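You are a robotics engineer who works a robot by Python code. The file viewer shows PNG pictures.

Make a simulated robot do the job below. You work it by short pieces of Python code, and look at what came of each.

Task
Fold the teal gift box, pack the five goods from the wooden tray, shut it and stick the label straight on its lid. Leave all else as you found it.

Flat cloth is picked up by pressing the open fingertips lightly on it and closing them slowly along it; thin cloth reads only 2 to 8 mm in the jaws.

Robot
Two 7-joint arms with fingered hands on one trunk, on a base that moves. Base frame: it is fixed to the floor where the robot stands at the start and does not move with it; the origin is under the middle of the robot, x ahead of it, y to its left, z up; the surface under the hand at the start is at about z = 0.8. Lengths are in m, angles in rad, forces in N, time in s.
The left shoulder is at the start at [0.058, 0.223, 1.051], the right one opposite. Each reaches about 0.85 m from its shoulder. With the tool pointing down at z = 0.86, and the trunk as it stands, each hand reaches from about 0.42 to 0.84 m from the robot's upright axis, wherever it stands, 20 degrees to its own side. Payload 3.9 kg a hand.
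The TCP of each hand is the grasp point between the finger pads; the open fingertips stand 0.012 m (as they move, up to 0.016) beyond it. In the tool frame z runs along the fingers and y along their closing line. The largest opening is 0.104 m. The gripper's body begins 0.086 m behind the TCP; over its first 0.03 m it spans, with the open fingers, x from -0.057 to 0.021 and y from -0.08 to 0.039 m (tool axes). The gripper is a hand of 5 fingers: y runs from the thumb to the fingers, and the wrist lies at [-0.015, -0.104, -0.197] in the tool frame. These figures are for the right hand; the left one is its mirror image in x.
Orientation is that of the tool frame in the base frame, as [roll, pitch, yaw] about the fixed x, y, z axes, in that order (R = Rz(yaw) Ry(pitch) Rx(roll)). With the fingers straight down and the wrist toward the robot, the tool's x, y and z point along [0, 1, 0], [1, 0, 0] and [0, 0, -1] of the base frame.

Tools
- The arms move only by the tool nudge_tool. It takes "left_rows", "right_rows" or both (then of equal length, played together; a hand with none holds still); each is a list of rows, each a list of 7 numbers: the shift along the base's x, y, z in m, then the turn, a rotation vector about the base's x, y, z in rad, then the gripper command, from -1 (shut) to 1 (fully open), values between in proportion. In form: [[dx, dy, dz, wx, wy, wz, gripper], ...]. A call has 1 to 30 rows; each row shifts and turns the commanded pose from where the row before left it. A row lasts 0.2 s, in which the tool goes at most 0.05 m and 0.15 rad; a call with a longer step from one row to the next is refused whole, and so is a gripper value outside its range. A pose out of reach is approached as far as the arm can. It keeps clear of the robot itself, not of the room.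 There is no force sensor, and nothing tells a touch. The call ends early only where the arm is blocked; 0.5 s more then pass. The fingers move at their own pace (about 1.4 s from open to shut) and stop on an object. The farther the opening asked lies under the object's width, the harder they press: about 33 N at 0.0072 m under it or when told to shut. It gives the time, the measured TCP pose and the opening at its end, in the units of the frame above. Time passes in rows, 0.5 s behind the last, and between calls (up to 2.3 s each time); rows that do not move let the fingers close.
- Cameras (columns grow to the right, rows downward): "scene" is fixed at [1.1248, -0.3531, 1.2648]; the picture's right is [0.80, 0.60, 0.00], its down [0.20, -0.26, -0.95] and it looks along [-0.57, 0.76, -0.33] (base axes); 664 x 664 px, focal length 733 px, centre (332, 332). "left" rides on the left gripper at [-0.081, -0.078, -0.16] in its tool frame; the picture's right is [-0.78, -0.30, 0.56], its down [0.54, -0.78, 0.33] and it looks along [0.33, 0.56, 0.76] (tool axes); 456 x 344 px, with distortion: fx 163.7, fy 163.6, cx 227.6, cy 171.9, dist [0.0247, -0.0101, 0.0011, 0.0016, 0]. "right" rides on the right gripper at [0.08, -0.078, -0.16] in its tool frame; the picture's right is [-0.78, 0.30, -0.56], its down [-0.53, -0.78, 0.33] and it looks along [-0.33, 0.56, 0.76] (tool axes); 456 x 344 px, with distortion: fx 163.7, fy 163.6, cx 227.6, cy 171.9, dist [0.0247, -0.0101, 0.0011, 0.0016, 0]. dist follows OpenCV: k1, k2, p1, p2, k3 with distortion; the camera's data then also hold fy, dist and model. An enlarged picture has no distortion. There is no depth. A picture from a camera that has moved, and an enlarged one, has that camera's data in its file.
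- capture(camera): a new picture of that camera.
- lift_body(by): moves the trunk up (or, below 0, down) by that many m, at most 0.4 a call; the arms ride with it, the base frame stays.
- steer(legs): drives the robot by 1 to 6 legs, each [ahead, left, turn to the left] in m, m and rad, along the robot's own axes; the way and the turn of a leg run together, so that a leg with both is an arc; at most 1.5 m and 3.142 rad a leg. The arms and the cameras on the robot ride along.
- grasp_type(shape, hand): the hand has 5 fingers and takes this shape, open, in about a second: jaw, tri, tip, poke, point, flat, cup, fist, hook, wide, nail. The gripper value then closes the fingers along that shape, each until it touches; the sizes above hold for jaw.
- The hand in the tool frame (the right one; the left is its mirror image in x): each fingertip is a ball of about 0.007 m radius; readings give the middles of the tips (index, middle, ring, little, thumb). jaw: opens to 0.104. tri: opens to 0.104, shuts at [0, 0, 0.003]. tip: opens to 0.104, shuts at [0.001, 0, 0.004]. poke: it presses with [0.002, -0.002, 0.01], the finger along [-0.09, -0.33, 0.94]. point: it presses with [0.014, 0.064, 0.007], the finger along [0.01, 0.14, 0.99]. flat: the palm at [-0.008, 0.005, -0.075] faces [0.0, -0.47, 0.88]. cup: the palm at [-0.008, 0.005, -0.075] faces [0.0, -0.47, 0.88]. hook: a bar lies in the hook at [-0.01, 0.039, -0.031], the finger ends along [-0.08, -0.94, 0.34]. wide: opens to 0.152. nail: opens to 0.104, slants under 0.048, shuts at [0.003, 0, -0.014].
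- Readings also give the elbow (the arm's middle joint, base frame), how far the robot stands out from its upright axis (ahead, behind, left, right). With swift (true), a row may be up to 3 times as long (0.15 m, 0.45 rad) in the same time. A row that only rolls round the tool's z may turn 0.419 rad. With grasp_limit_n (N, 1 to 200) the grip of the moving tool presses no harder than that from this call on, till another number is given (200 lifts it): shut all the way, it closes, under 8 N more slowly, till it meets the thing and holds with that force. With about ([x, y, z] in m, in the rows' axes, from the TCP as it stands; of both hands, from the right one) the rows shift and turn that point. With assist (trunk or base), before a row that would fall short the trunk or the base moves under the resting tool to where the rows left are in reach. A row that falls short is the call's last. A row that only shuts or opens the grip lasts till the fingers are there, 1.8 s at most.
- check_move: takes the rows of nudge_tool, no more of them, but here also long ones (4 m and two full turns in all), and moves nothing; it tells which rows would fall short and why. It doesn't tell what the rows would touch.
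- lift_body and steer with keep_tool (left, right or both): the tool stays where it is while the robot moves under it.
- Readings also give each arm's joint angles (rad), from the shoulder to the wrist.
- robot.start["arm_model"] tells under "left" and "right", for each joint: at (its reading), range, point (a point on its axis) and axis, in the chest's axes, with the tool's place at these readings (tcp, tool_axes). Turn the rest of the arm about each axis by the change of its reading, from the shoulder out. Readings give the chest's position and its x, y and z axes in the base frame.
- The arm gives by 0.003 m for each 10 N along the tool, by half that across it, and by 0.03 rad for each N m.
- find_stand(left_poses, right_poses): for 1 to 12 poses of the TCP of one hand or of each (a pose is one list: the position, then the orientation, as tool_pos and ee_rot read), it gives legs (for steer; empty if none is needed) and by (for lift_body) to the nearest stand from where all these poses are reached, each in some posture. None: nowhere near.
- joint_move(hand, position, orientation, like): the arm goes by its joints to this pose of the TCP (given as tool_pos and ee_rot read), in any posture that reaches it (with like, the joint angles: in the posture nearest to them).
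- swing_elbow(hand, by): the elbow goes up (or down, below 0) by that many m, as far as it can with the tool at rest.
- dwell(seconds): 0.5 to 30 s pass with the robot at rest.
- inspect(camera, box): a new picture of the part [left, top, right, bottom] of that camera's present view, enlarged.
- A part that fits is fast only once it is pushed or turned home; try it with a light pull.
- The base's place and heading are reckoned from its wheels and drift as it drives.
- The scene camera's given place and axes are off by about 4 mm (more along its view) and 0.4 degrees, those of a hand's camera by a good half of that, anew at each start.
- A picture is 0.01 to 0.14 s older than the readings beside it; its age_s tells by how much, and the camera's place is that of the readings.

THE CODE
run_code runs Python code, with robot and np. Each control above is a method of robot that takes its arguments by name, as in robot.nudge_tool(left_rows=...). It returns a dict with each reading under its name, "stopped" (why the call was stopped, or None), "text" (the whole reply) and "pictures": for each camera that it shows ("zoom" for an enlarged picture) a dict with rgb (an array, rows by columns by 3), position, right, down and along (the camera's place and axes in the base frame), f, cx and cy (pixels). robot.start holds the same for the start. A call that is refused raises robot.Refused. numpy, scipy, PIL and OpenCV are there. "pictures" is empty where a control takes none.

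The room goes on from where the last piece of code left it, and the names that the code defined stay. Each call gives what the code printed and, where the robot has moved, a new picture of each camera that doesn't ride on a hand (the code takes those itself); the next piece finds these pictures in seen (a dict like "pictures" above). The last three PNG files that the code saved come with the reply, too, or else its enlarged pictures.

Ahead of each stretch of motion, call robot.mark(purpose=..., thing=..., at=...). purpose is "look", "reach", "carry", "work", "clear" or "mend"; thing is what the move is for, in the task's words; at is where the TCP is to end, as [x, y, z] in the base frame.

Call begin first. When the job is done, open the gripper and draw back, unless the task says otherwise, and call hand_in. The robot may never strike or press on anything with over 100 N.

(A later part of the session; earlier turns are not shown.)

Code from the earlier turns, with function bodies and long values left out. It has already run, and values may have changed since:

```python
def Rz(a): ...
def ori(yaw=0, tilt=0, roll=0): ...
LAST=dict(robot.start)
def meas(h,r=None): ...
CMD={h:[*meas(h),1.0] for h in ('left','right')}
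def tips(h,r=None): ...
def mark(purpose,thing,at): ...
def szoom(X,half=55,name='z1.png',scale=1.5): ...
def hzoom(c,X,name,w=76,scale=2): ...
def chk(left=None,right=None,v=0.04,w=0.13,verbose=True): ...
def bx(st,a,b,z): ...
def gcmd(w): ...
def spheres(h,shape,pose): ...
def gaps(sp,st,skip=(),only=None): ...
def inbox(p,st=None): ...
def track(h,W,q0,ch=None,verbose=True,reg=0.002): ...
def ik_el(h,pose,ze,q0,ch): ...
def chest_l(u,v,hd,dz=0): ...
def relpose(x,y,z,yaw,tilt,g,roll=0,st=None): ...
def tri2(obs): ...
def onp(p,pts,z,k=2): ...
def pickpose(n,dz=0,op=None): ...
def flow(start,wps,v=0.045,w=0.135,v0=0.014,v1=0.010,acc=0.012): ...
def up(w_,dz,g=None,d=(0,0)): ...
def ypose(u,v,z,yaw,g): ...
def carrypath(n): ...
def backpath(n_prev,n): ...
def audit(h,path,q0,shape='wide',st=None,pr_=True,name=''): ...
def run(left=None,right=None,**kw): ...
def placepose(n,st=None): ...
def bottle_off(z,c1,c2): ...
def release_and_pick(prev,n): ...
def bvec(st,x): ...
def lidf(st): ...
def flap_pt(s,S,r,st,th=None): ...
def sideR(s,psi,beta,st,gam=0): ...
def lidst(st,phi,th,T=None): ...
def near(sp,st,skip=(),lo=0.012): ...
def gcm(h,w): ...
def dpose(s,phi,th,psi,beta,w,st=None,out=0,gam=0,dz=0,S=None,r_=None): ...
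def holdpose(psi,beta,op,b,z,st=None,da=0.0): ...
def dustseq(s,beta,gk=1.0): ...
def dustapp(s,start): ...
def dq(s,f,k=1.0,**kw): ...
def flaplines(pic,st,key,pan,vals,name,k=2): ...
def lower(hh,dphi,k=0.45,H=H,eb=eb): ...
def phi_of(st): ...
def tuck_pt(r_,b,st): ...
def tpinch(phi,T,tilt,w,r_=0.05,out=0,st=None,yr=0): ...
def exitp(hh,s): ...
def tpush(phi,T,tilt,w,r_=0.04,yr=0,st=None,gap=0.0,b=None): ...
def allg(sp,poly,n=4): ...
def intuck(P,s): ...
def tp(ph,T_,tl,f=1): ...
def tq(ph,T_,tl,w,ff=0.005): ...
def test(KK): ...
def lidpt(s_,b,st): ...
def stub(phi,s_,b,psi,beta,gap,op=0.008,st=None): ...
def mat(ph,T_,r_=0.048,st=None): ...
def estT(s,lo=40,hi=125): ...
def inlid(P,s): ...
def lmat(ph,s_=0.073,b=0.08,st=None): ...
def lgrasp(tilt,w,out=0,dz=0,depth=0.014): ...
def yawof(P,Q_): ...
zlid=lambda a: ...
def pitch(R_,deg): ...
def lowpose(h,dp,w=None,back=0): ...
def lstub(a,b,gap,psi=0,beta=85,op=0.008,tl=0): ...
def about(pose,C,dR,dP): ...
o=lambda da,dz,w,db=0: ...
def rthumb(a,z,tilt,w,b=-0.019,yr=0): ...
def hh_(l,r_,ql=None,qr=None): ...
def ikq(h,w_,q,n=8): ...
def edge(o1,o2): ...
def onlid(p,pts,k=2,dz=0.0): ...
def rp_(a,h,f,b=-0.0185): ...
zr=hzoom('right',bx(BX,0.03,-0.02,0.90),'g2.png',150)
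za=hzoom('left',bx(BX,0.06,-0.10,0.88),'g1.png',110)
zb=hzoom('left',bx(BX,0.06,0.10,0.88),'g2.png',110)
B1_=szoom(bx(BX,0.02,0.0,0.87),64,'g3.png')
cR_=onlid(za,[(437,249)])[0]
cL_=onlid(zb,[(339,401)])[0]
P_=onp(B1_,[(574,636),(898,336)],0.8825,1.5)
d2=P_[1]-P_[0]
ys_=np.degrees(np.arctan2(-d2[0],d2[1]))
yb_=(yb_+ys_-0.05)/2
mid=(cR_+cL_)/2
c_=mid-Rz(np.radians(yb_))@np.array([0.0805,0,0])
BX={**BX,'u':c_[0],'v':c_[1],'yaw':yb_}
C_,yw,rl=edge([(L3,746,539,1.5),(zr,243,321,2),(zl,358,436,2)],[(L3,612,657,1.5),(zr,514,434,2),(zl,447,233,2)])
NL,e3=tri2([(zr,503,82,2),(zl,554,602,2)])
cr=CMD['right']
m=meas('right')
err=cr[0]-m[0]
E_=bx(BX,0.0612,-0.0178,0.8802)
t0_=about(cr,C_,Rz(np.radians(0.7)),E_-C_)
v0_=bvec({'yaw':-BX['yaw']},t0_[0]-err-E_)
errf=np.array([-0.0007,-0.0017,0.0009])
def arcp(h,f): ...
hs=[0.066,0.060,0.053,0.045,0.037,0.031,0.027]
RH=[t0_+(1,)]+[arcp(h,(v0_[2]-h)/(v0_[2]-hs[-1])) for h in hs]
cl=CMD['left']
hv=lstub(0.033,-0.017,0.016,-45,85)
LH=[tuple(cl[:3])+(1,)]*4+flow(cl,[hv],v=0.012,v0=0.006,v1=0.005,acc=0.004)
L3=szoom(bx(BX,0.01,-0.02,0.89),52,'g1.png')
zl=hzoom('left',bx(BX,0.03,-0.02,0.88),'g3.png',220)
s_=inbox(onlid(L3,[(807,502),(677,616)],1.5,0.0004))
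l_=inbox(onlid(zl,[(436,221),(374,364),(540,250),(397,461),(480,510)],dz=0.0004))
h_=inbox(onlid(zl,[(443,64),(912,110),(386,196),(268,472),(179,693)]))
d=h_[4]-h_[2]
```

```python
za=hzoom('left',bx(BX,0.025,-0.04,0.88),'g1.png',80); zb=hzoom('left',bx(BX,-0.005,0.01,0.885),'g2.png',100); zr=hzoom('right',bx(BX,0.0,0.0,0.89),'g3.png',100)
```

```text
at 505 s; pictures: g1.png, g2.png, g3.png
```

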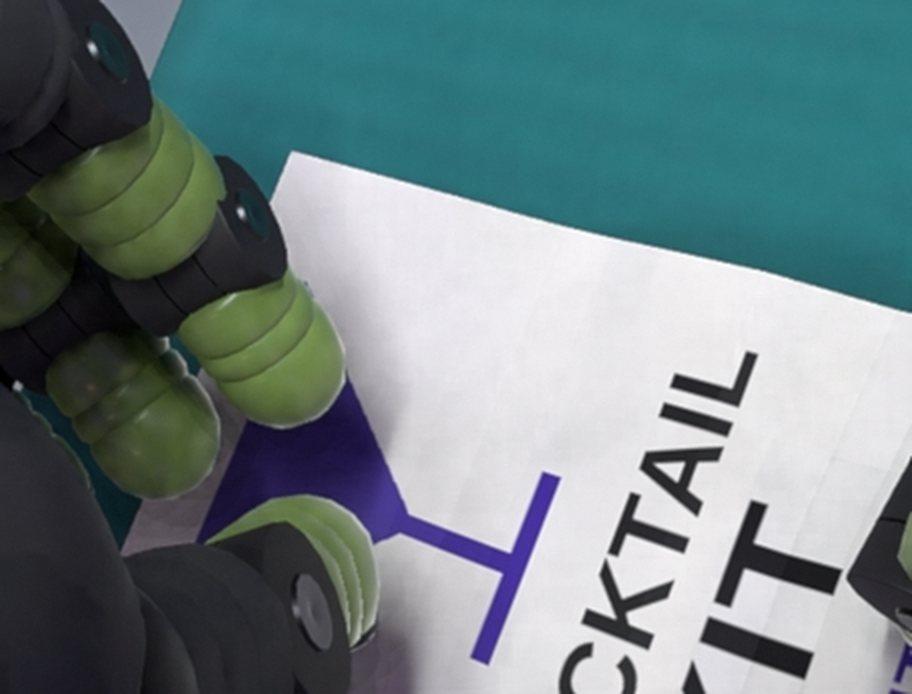

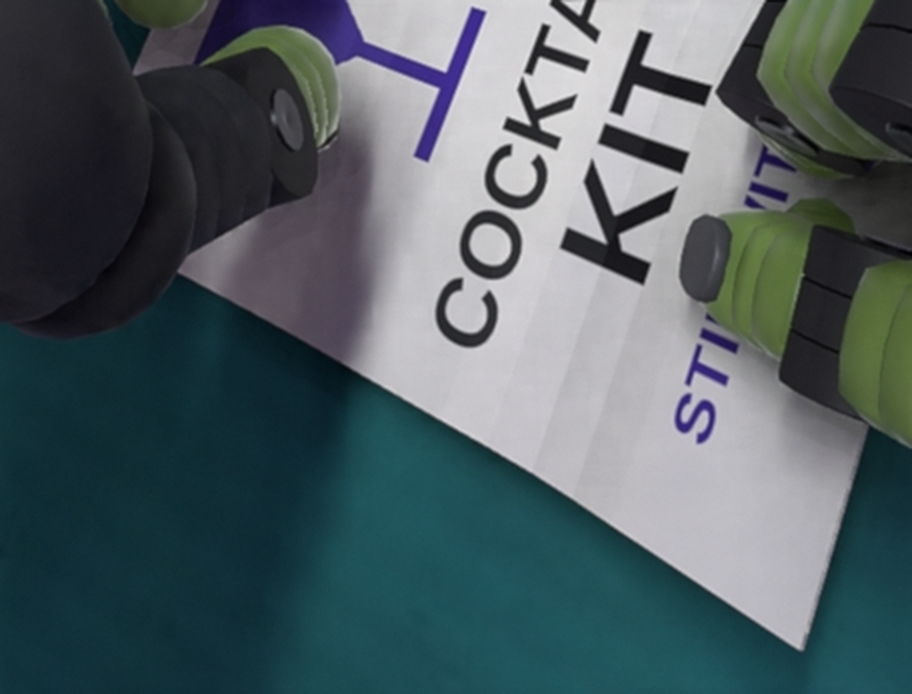

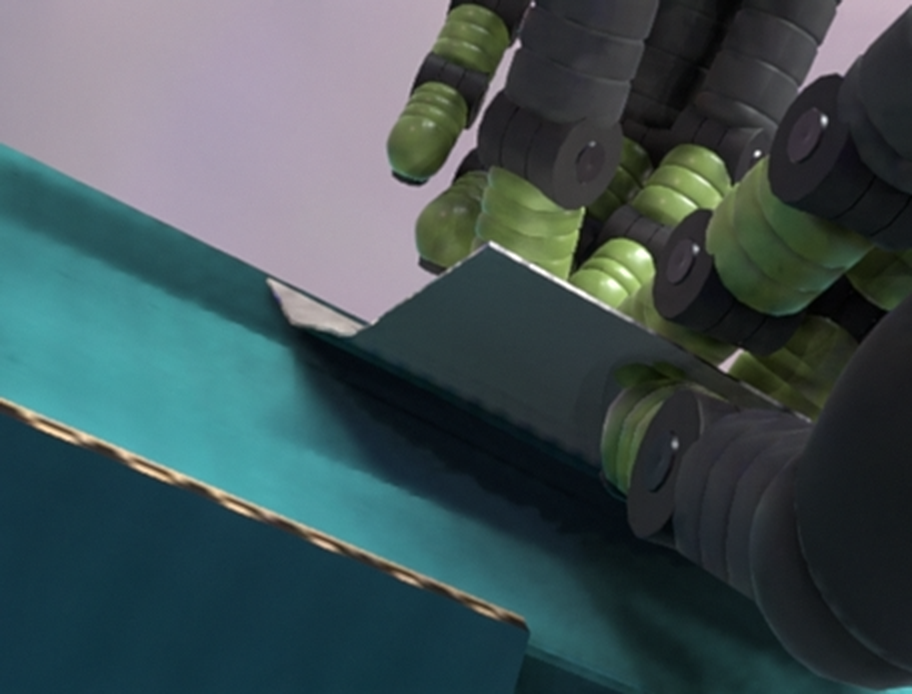

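```python
def yl(p,a,b,k=2):
    P=inbox(onlid(p,[a,b],k,0.0004)); d=P[1]-P[0]; d=d if max(d[:2],key=abs)>0 else -d
    return P[:,:2].tolist(),round(float(np.degrees(np.arctan2(-d[0],d[1]) if abs(d[1])>abs(d[0]) else np.arctan2(d[1],d[0]))),2)
print('far edge',yl(za,(292,151),(121,553))); print('right edge',yl(za,(292,151),(560,225))); print('foot',yl(za,(543,472),(472,658))); print('stem',yl(za,(408,514),(512,554)))
print('left edge',yl(zb,(178,272),(350,368))); print('hinge',yl(za,(183,0),(150,80)))
print('NL',inbox(tri2([(zb,803,651,2),(zr,491,243,2)])[0]),'FL',inbox(tri2([(L3,807,502,1.5),(zr,266,278,2)])[0]),'FR',inbox(tri2([(L3,677,616,1.5),(za,292,151,2)])[0]))
```

```text
far edge ([[0.0557, -0.0583], [0.0572, -0.0049]], -1.61)
right edge ([[0.0557, -0.0583], [0.0186, -0.0576]], -1.08)
foot ([[0.0108, -0.0303], [0.0113, -0.0091]], -1.35)
stem ([[0.024, -0.0211], [0.011, -0.0209]], -0.88)
left edge ([[0.0383, 0.0177], [0.0101, 0.0186]], -1.83)
hinge ([[0.0804, -0.0749], [0.0804, -0.0629]], -0.0)
NL [-0.0506  0.0194  0.906 ] FL [0.0598 0.0186 0.8824] FR [ 0.0574 -0.0579  0.8806]
at 505 s; pictures: none, as the robot has not moved
```

```python
cl=CMD['left']; tk=(cl[0]+bvec(BX,[-0.002,-0.001,-0.0215]),cl[1],cl[2])
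LH=flow(cl,[tk],v=0.007,v0=0.005,v1=0.002,acc=0.003)
mark('work','label',tk[0])
run(LH,None)
print(inbox(tips('left')).round(4).tolist())
L3=szoom(bx(BX,0.01,-0.02,0.89),52,'g1.png')
cr=CMD['right']; m=meas('right'); err=cr[0]-m[0]; th0=tips('right')[4]; print(inbox(th0),(th0-m[0])@m[1])
def rth(da,dz,dp,w):
    R_=pitch(cr[1],dp); return (th0+bvec(BX,[da,0,dz])+err-R_@np.array([0,-0.008-w/2,0.003]),R_,gcmd(w))
qR=np.array(LAST['right_joint angles']); qL=np.array(LAST['left_joint angles']); q=qR; ml=meas('left')
for k in [(0,0,3,0.012),(0,-0.001,15,0.014),(0,-0.002,30,0.014),(-0.001,-0.002,42,0.014),(-0.012,-0.002,44,0.014),(-0.03,0.0,44,0.014)]:
    w_=rth(*k); q,e=ikq('right',w_,q); print(k,q.round(2),round(e,3),near(spheres('right','jaw',(w_[0]-err,w_[1],w_[2])),BX,lo=0.012),hh_((ml[0],ml[1],cl[2]),w_,qL,q))
```

```text
t 506.7 stopped: None
left pos [0.621  0.5215 0.8904] err mm [-1.  -2.4  3.7] rot err [ 0.002 -0.005  0.003] w 0.0103 elbow [0.4  0.87 1.08] q [ 1.8   0.4  -1.58  1.38  1.59 -0.95  0.2 ]
[[0.0329, -0.0315, 0.888], [0.0445, -0.0199, 0.8863], [0.0569, -0.0103, 0.8874], [0.0698, 0.0005, 0.8987], [0.0231, -0.0151, 0.8886]]
[-0.041  -0.0167  0.8956] [ 0.0008 -0.0111  0.0026]
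(0, 0, 3, 0.012) [ 0.95  0.25 -1.32  2.03 -0.88 -1.61  1.29] 0.0 {'front': (9, 'th'), 'lid': (6, 'th'), 'tuck': (10, 'th')} (25, 'th', 't0')
(0, -0.001, 15, 0.014) [ 0.97  0.21 -1.21  2.06 -0.63 -1.68  1.16] 0.0 {'lid': (8, 'tt')} (20, 'th', 't0')
(0, -0.002, 30, 0.014) [ 1.01  0.14 -1.05  2.04 -0.34 -1.79  1.03] 0.0 {'lid': (7, 'tt')} (15, 'th', 'f0')
(-0.001, -0.002, 42, 0.014) [ 1.05  0.07 -0.92  1.97 -0.15 -1.89  0.94] 0.0 {'lid': (7, 'tt')} (10, 'thenar', 'f0')
(-0.012, -0.002, 44, 0.014) [ 1.05  0.06 -0.91  1.99 -0.13 -1.94  0.93] 0.0 {'lid': (7, 'tt')} (18, 'thenar', 'f0')
(-0.03, 0.0, 44, 0.014) [ 0.97 -0.01 -0.86  2.05 -0.24 -1.98  0.82] 0.0 {'lid': (10, 'tt')} (34, 'cam', 'palm')
at 507 s; pictures: scene, g1.png
```

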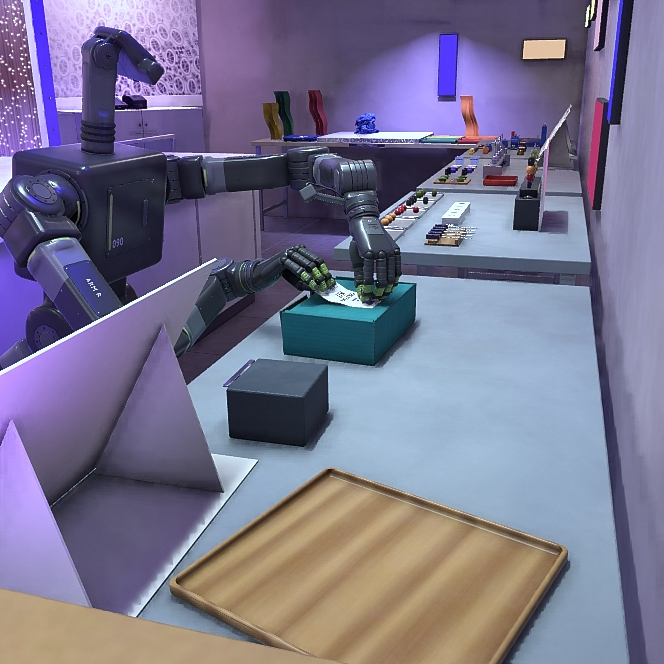

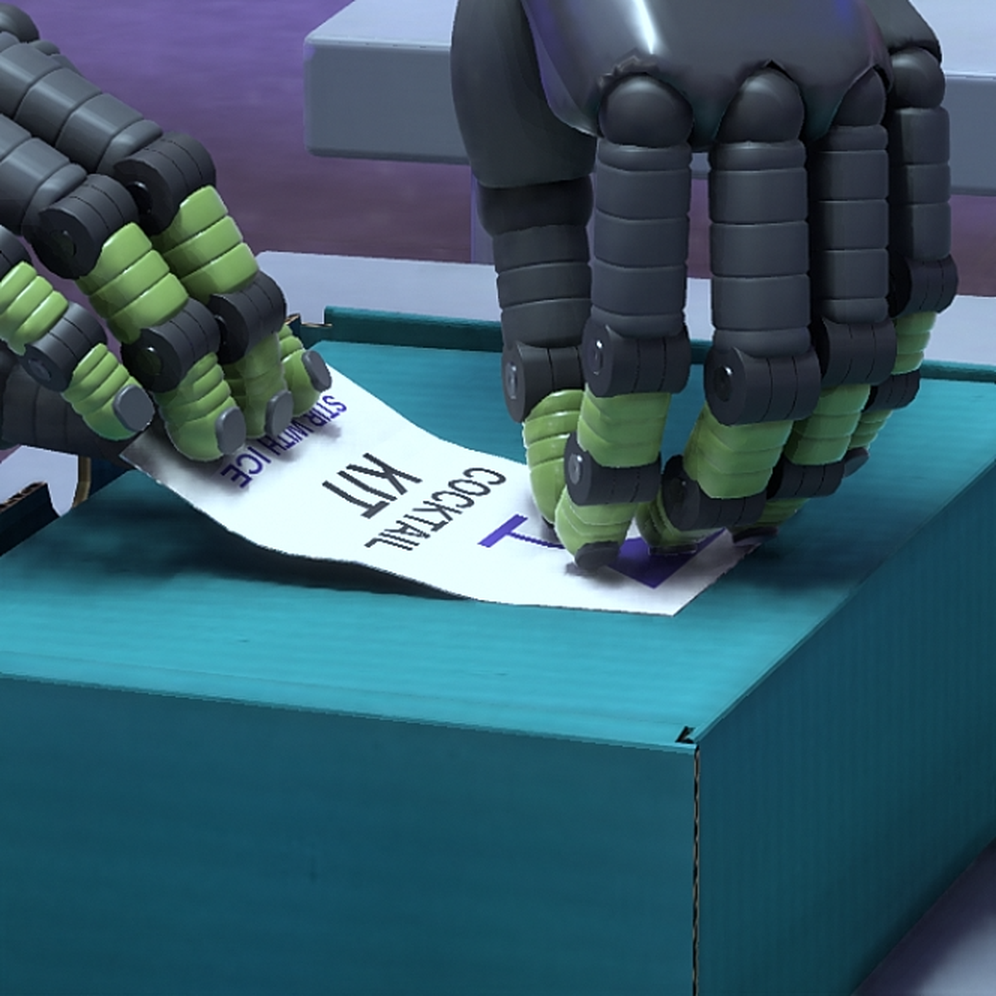

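```python
def rth(da,dz,dp,w,yw=0):
    R_=Rz(np.radians(yw))@pitch(cr[1],dp); return (th0+bvec(BX,[da,0,dz])+err-R_@np.array([0,-0.009-w/2,0.003]),R_,gcmd(w),1)
KK=[(0,0,1,0.007,0),(0,0,5,0.012,0.5),(0,-0.001,12,0.012,2),(0,-0.0015,19.5,0.012,3.5),(0,-0.002,27,0.012,5),(-0.0005,-0.0025,34,0.012,6),(-0.001,-0.003,39,0.012,7),(-0.002,-0.003,41,0.012,7)]
RH=[rth(*k) for k in KK]; Q=track('right',RH,qR,verbose=False); print(Q[-1].round(2),[hh_((ml[0],ml[1],cl[2]),w_,qL,q_)[0] for w_,q_ in zip(RH,Q)])
mark('work','label',RH[-1][0])
run(None,RH)
print(inbox(tips('right')).round(4).tolist()); print(inbox(tips('left')).round(4).tolist())
L3=szoom(bx(BX,-0.01,-0.02,0.89),46,'g1.png'); zr=hzoom('right',tips('right')[4],'g2.png',110); zl=hzoom('left',bx(BX,-0.02,-0.02,0.885),'g3.png',160)
```

```text
[ 1.07  0.16 -0.94  2.03 -0.03 -1.8   0.94] [28, 24, 22, 19, 17, 14, 12, 12]
t 509.7 stopped: None
right pos [0.5612 0.5297 0.9006] err mm [ 2.1  1.  -2.3] rot err [-0.006  0.002 -0.006] w 0.0123 elbow [0.33 0.28 0.86] q [ 1.06  0.15 -0.94  2.02 -0.04 -1.79  0.93]
[[-0.0167, -0.01, 0.9013], [-0.0167, -0.0277, 0.9024], [-0.0159, -0.0446, 0.9064], [-0.0183, -0.0583, 0.9176], [-0.0414, -0.0184, 0.892]]
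[[0.0334, -0.0317, 0.889], [0.0438, -0.0186, 0.888], [0.0562, -0.009, 0.889], [0.0692, 0.0018, 0.9004], [0.0214, -0.0114, 0.8896]]
at 510 s; pictures: scene, g1.png, g2.png, g3.png
```

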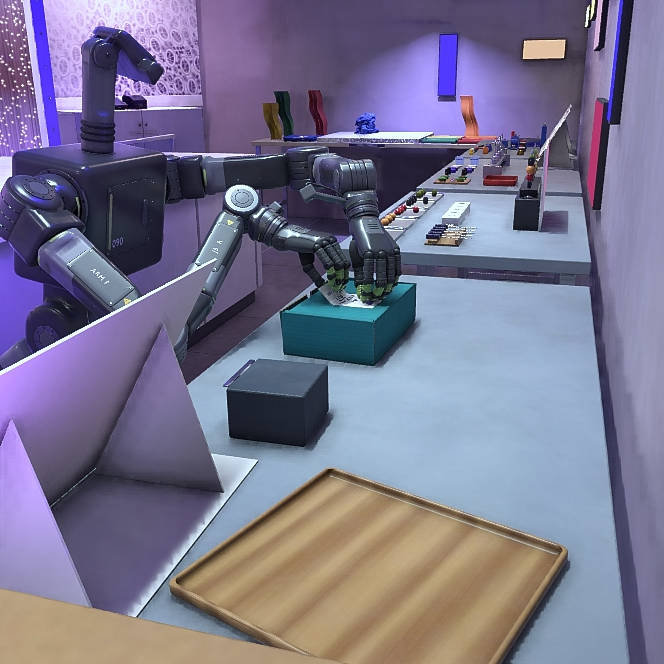

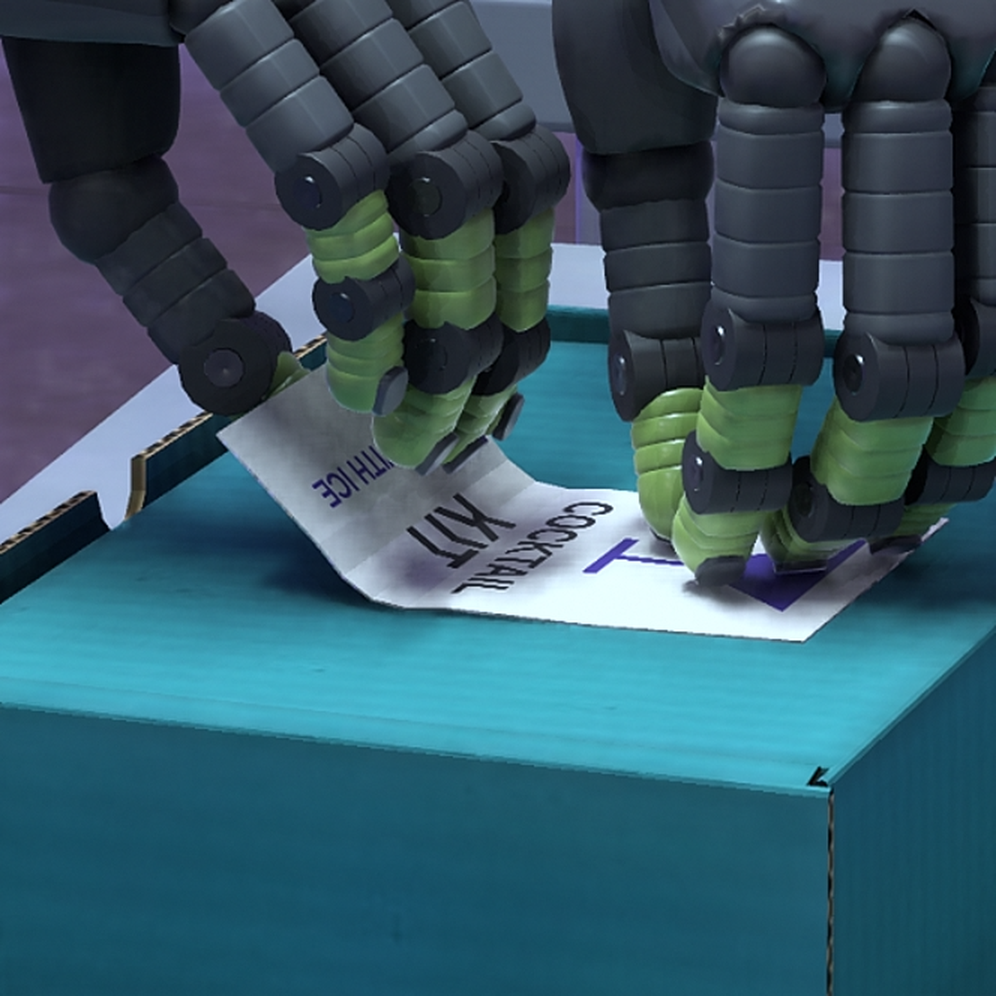

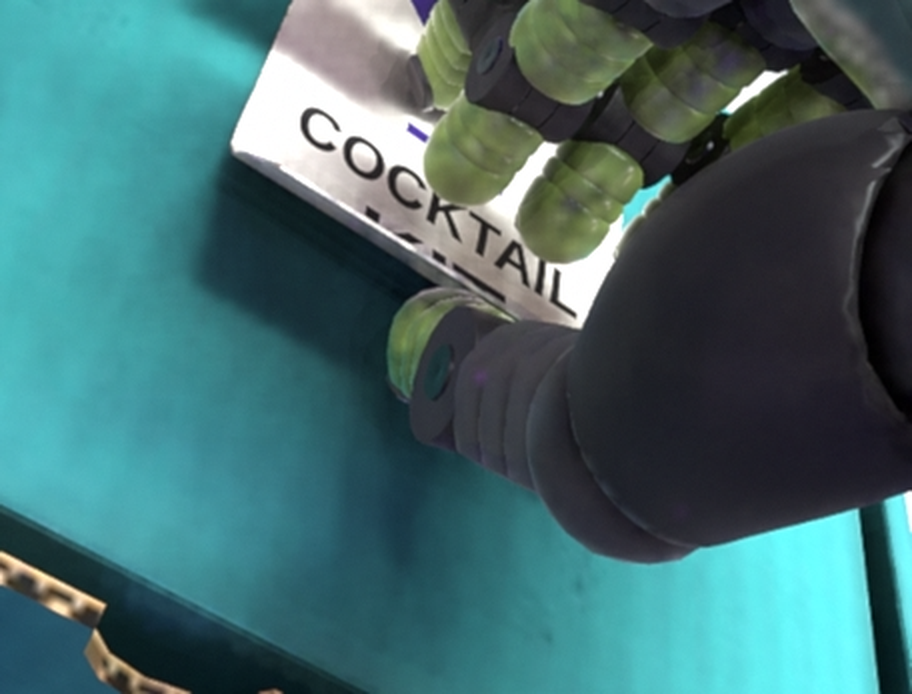

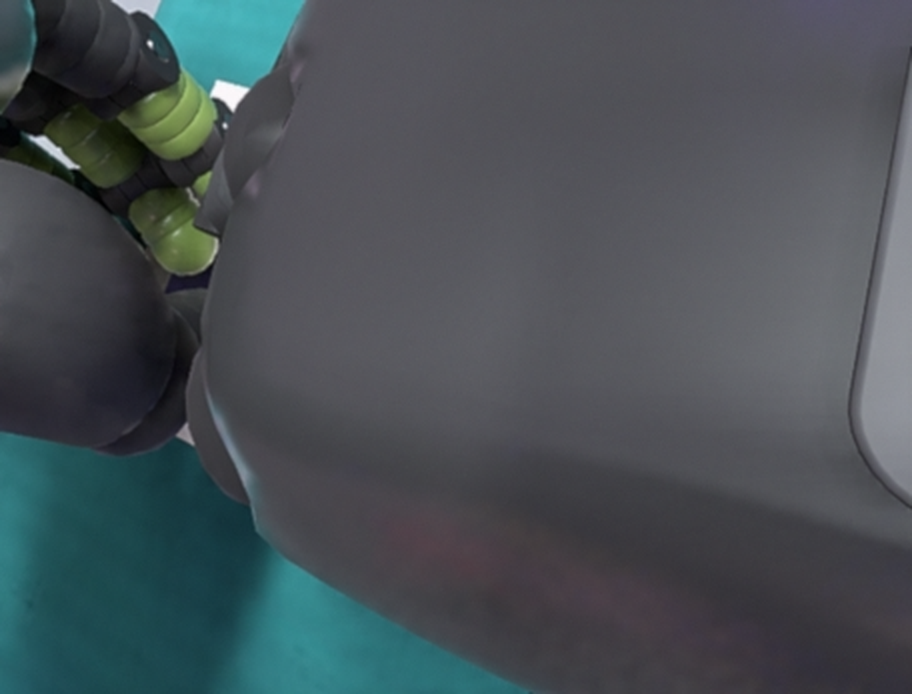

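```python
c2=CMD['right']
RH=[(c2[0]+bvec(BX,[da,0,dz]),c2[1],c2[2],1) for da,dz in [(-0.003,-0.001),(-0.007,-0.002),(-0.011,-0.002),(-0.014,-0.002)]]
mark('clear','label',RH[-1][0])
run(None,RH)
print(inbox(tips('right')).round(4).tolist()); print(inbox(tips('left')).round(4).tolist())
L3=szoom(bx(BX,-0.01,-0.02,0.89),46,'g1.png'); zr=hzoom('right',tips('right')[4],'g2.png',110)
```

```text
t 511.0 stopped: None
right pos [0.5469 0.5311 0.9004] err mm [ 1.7  1.3 -0.5] rot err [-0.006  0.    -0.007] w 0.0123 elbow [0.33 0.28 0.86] q [ 1.04  0.16 -0.95  2.06 -0.06 -1.83  0.94]
[[-0.031, -0.0098, 0.9011], [-0.031, -0.0275, 0.9022], [-0.0302, -0.0444, 0.9062], [-0.0328, -0.0581, 0.9174], [-0.0557, -0.0182, 0.8918]]
[[0.0331, -0.0315, 0.8892], [0.0431, -0.0179, 0.8878], [0.0559, -0.0087, 0.8892], [0.0688, 0.0021, 0.9006], [0.0211, -0.0112, 0.8898]]
at 511 s; pictures: scene, g1.png, g2.png
```

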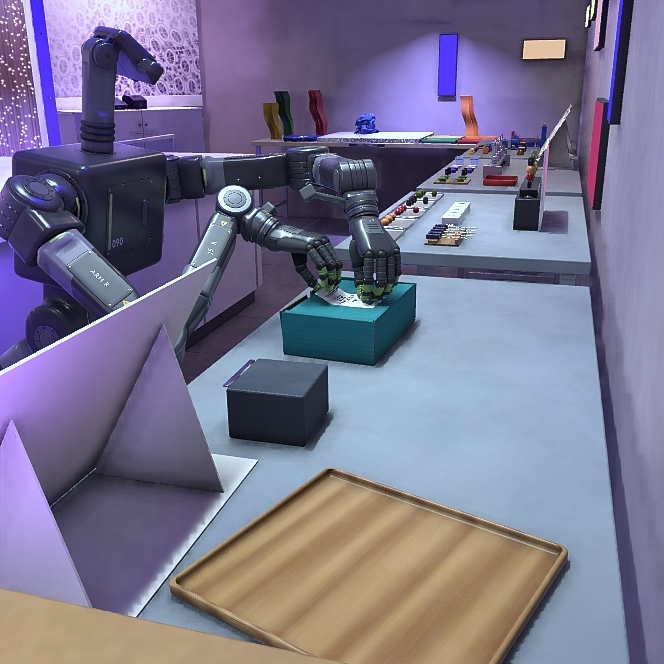

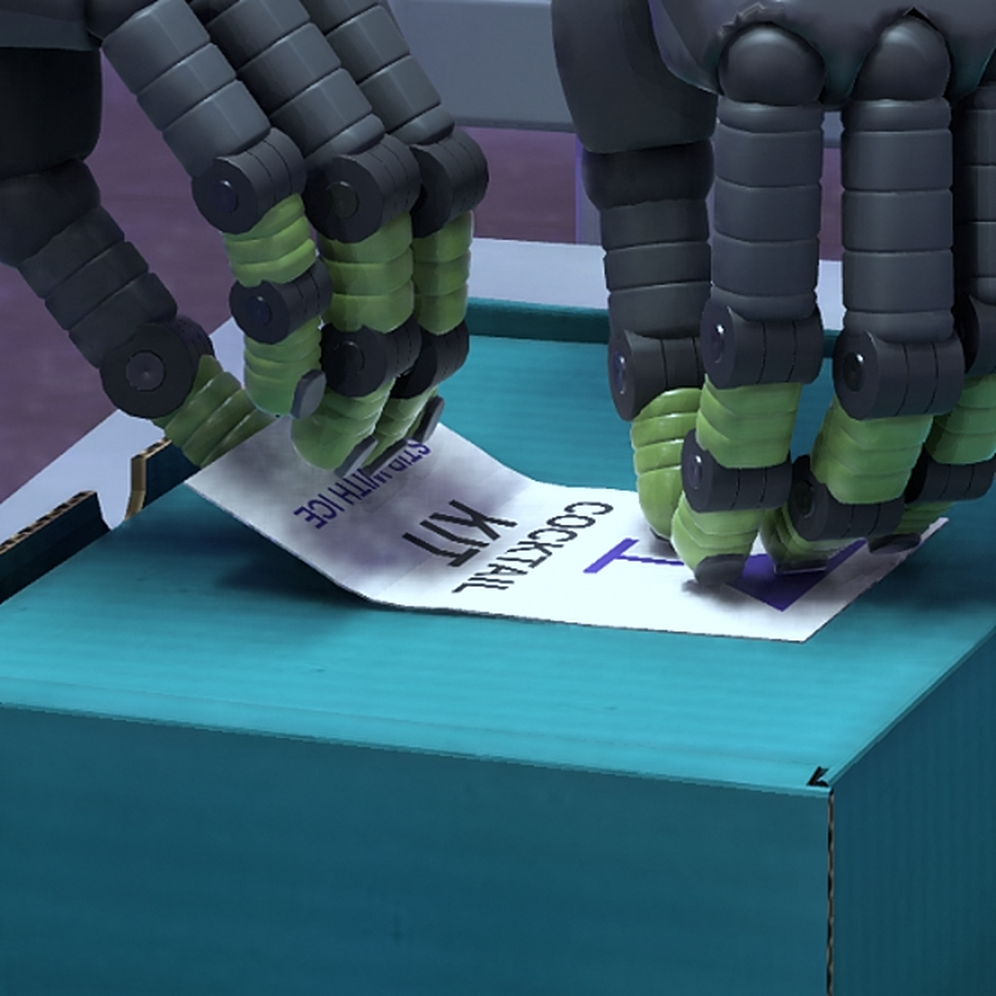

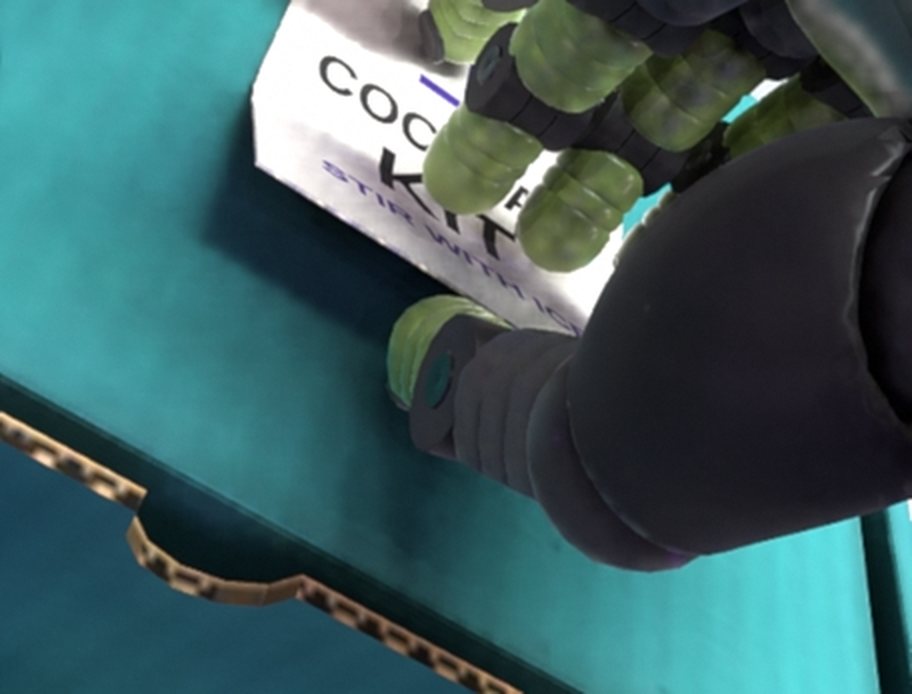

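```python
c2=CMD['right']
RH=[(c2[0]+bvec(BX,[da,0,dz]),c2[1],c2[2],1) for da,dz in [(-0.003,-0.0005),(-0.008,-0.0005),(-0.013,0.0005),(-0.017,0.002)]]
mark('clear','label',RH[-1][0])
run(None,RH)
print(inbox(tips('right')).round(4).tolist())
L3=szoom(bx(BX,-0.01,-0.02,0.89),46,'g1.png'); zr=hzoom('right',tips('right')[4]+[0.02,0,0],'g2.png',130)
```

```text
t 512.3 stopped: None
right pos [0.5293 0.534  0.9017] err mm [ 1.1  2.8 -1.2] rot err [-0.006  0.    -0.007] w 0.0123 elbow [0.33 0.29 0.86] q [ 1.04  0.15 -0.97  2.11 -0.07 -1.88  0.96]
[[-0.0488, -0.0083, 0.9024], [-0.0488, -0.026, 0.9035], [-0.048, -0.0429, 0.9075], [-0.0505, -0.0566, 0.9187], [-0.0735, -0.0167, 0.8931]]
at 512 s; pictures: scene, g1.png, g2.png
```

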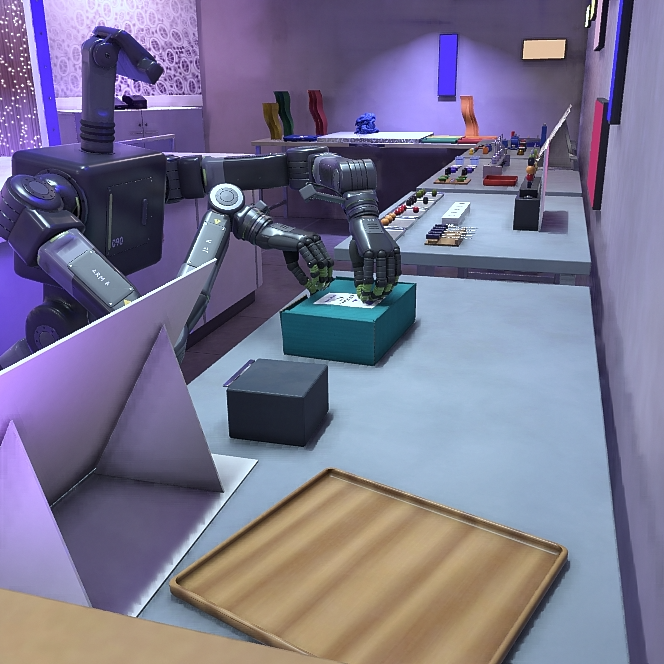

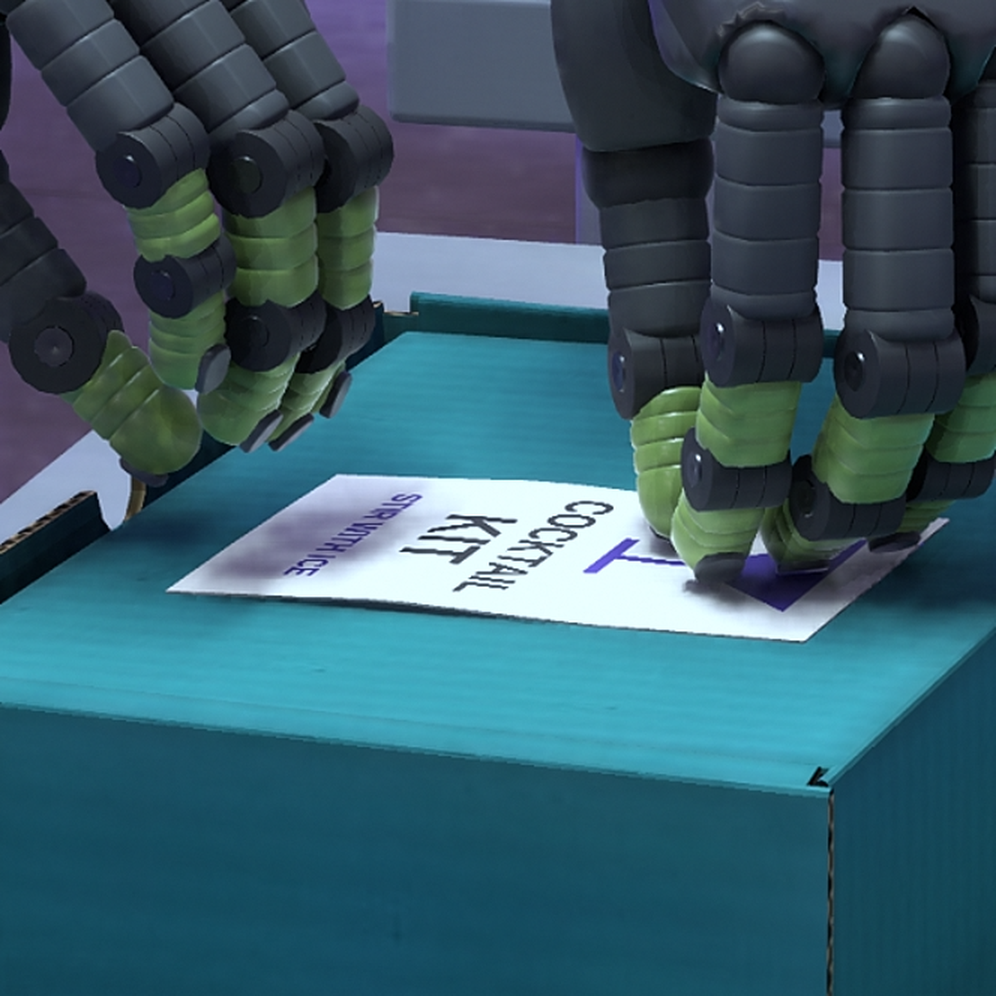

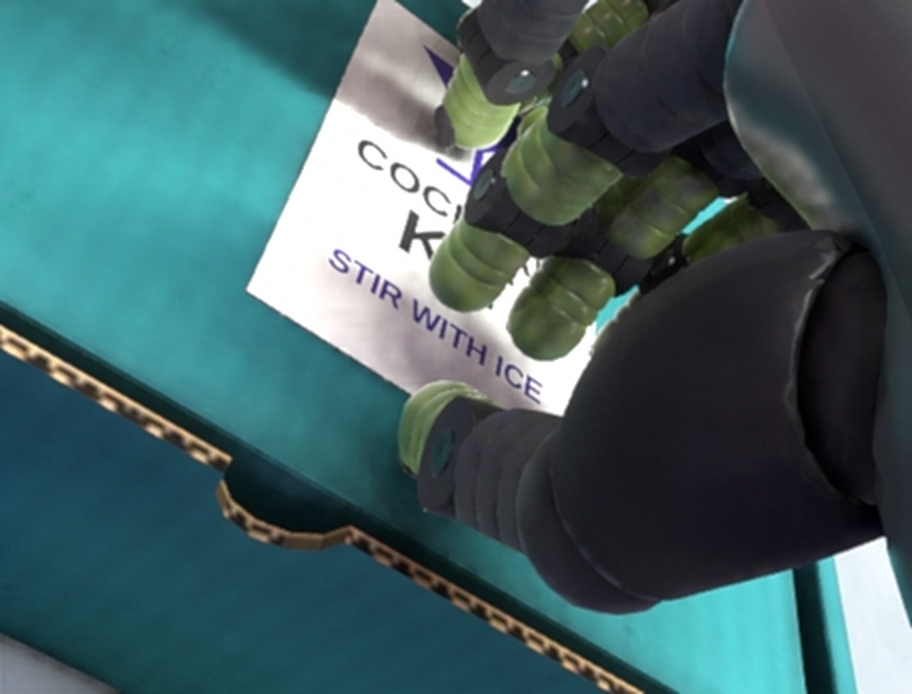

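```python
qR=np.array(LAST['right_joint angles']); qL=np.array(LAST['left_joint angles']); c2=CMD['right']; cl=CMD['left']
for P_,yw,tl in [((0.47,0.30,0.97),-5,15),((0.48,0.28,0.98),-15,20),((0.50,0.27,1.0),-10,20)]:
    RRest=(np.array(P_),ori(yw,tl),1.0)
    RH=flow(c2,[(c2[0]+[-0.012,-0.02,0.03],c2[1],gcmd(0.025)),(np.array([0.495,0.42,0.965]),ori(-5,20),gcmd(0.07)),RRest],v=0.04,v0=0.01,v1=0.008,acc=0.008)
    audit('right',RH,qR,'jaw',name='R'); chk(None,RH,0.049,0.148)
ml=meas('left'); print(inbox(cl[0]),inbox(ml[0]),inbox(lstub(0.031,-0.018,0,-45,85)[0]))
```

```text
R 10 rows err 0.000 dq 0.28 [ 1.27  1.   -0.69  2.42  0.86 -1.75  1.08] elb [0.23 0.05 0.99] {}
10 rows; every row is in reach
R 11 rows err 0.000 dq 0.25 [ 1.3   0.99 -0.75  2.43  0.7  -1.86  1.19] elb [0.24 0.05 0.99] {}
11 rows; every row is in reach
R 11 rows err 0.000 dq 0.27 [ 1.32  1.03 -0.7   2.34  0.79 -1.72  1.06] elb [0.23 0.04 1.  ] {}
11 rows; every row is in reach
[ 0.031  -0.018   0.8867] [ 0.0292 -0.0188  0.8924] [ 0.031  -0.018   0.8921]
at 512 s; pictures: scene
```

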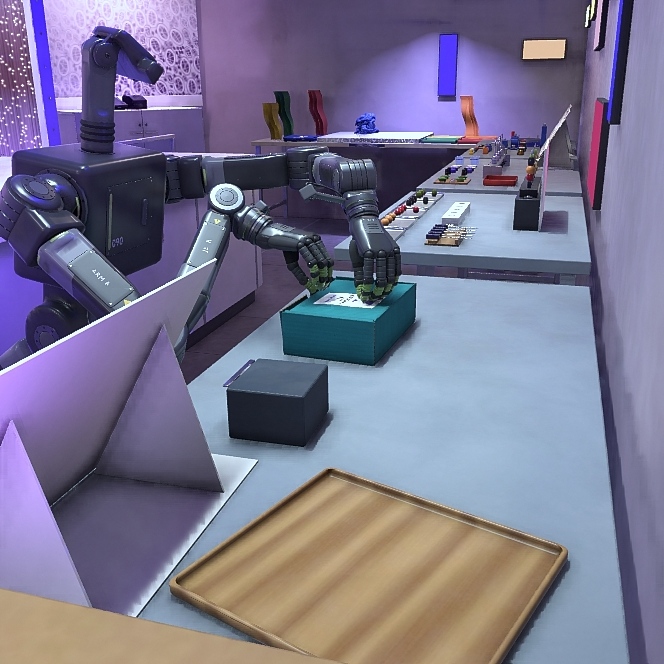

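```python
RRest=(np.array([0.48,0.29,0.985]),ori(-8,17),1.0)
RH=flow(c2,[(c2[0]+[-0.012,-0.02,0.03],c2[1],gcmd(0.025)),(np.array([0.495,0.42,0.968]),ori(-5,20),gcmd(0.07)),RRest],v=0.04,v0=0.012,v1=0.008,acc=0.008)
PRE=-0.0052
def wp(a,b,psi=0): w_=lstub(a,b,PRE,psi,85); return (w_[0],w_[1],cl[2])
LH=[tuple(cl[:3])+(1,)]*3+flow(cl,[wp(0.039,-0.032,-20),wp(0.037,-0.043,-2),wp(0.022,-0.044),wp(0.0,-0.044)],v=0.012,w=0.135,v0=0.006,v1=0.006,acc=0.004)
QL=track('left',LH,qL,verbose=False); QR=track('right',RH,qR,verbose=False); n=max(len(LH),len(RH))
cl_=[hh_(LH[min(i,len(LH)-1)],RH[min(i,len(RH)-1)],QL[min(i,len(LH)-1)],QR[min(i,len(RH)-1)])[0] for i in range(n)]; print(len(LH),len(RH),cl_)
if min(cl_)>15:
    mark('work','label',LH[-1][0])
    run(LH,RH)
    print(inbox(tips('left')).round(4).tolist())
    L3=szoom(bx(BX,-0.01,-0.02,0.89),46,'g1.png'); zl=hzoom('left',bx(BX,0.0,-0.02,0.88),'g2.png',220)
```

```text
13 10 [24, 12, 17, 32, 51, 70, 86, 94, 98, 102, 98, 96, 96]
at 512 s; pictures: none, as the robot has not moved
```

```python
print(hh_(LH[1],RH[1],QL[1],QR[1]))
RH=flow(c2,[(c2[0]+[-0.014,-0.035,0.016],c2[1],gcmd(0.02)),(np.array([0.495,0.41,0.955]),ori(-5,20),gcmd(0.06)),RRest],v=0.04,v0=0.012,v1=0.008,acc=0.008)
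QR=track('right',RH,qR,verbose=False); n=max(len(LH),len(RH))
cl_=[hh_(LH[min(i,len(LH)-1)],RH[min(i,len(RH)-1)],QL[min(i,len(LH)-1)],QR[min(i,len(RH)-1)])[0] for i in range(n)]; gb=[round(min(v_[0] for k,v_ in gaps(spheres('right','jaw',w_),BX).items())*1000) for w_ in RH]; print(len(LH),len(RH),cl_,gb)
if min(cl_)>15 and min(gb)>8:
    mark('work','label',LH[-1][0])
    run(LH,RH)
    print(inbox(tips('left')).round(4).tolist())
    L3=szoom(bx(BX,-0.01,-0.02,0.89),46,'g1.png'); zl=hzoom('left',bx(BX,0.0,-0.02,0.88),'g2.png',220)
```

```text
(12, 'cam', 'palm')
13 10 [32, 30, 38, 47, 60, 76, 89, 96, 99, 102, 98, 96, 96] [13, 18, 28, 43, 60, 85, 111, 132, 147, 157]
t 516.1 stopped: None
left pos [0.5886 0.4961 0.8901] err mm [-0.5 -4.4  4. ] rot err [ 0.007 -0.002 -0.003] w 0.0097 elbow [0.41 0.83 1.12] q [ 1.94  0.27 -1.73  1.62  1.13 -1.24  1.46]
right pos [0.4814 0.2926 0.9831] err mm [ 1.4  2.6 -1.9] rot err [-0.005  0.003 -0.002] w 0.0982 elbow [0.23 0.05 1.  ] q [ 1.36  1.02 -0.76  2.4   0.84 -1.76  1.12]
[[0.0113, -0.0546, 0.8871], [0.0069, -0.0377, 0.8861], [0.0116, -0.0224, 0.8871], [0.0133, -0.0056, 0.8985], [-0.0123, -0.0482, 0.8883]]
at 516 s; pictures: scene, g1.png, g2.png
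```

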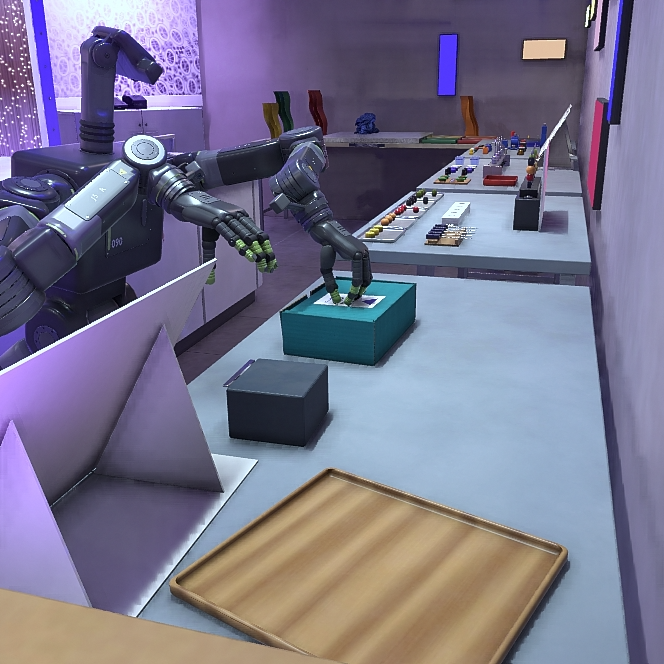

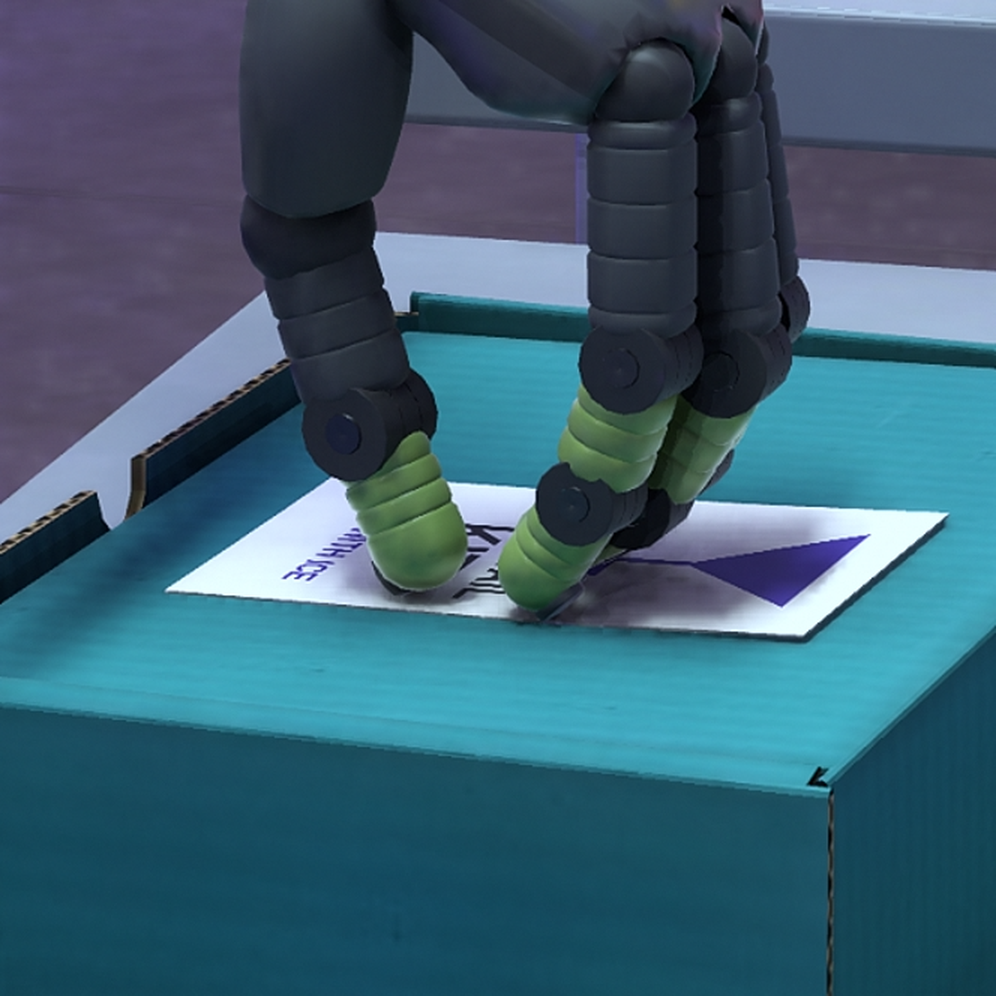

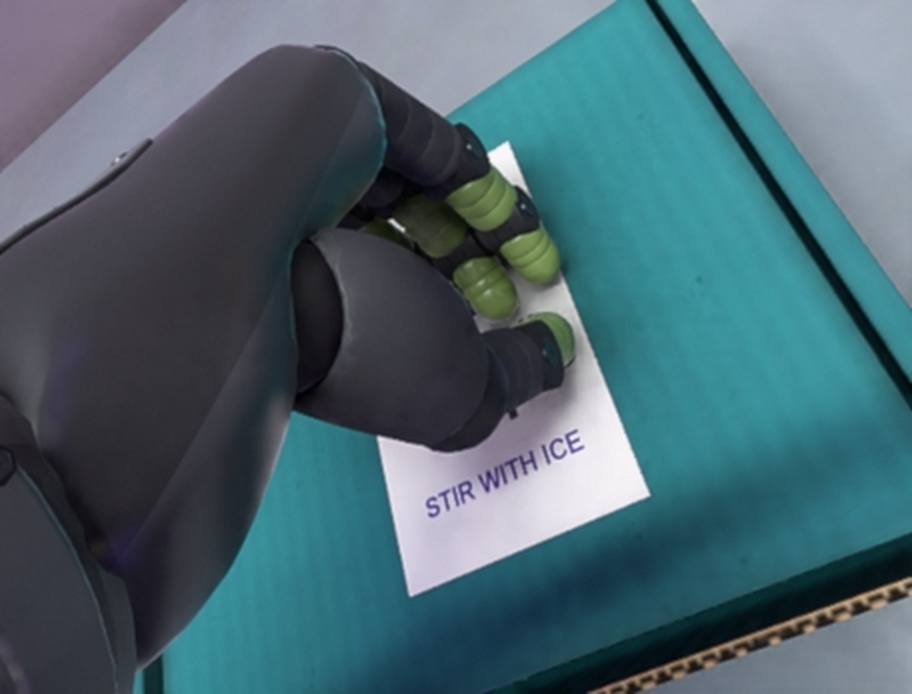

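```python
cl=CMD['left']
def wp(a,b,psi=0,pre=PRE): w_=lstub(a,b,pre,psi,85); return (w_[0],w_[1],cl[2])
LH=flow(cl,[wp(-0.045,-0.042),wp(-0.061,-0.037),wp(-0.062,-0.016),wp(-0.046,-0.011),wp(0.028,-0.011),wp(0.039,-0.014)],v=0.011,v0=0.006,v1=0.003,acc=0.004)
LH+=[LH[-1]]+[up(LH[-1],d)+(1,) for d in (0.004,0.012,0.022,0.028)]
print(len(LH)); 
mark('work','label',LH[-1][0])
run(LH,None)
print(inbox(tips('left')).round(4).tolist())
L3=szoom(bx(BX,0.0,-0.02,0.885),42,'g1.png'); zl=hzoom('left',bx(BX,0.0,-0.02,0.88),'g2.png',220); zr=hzoom('right',bx(BX,0.0,-0.02,0.88),'g3.png',90)
```

```text
23
t 522.0 stopped: None
left pos [0.629  0.5243 0.9147] err mm [-1.3 -3.  -0.3] rot err [ 0.01   0.005 -0.004] w 0.0088 elbow [0.4  0.84 1.12] q [ 1.94  0.31 -1.7   1.5   1.19 -1.21  1.27]
[[0.0494, -0.0233, 0.9116], [0.0492, -0.0065, 0.9097], [0.0497, 0.0089, 0.9117], [0.0514, 0.0256, 0.9231], [0.0254, -0.0167, 0.9121]]
at 522 s; pictures: scene, g1.png, g2.png, g3.png
```

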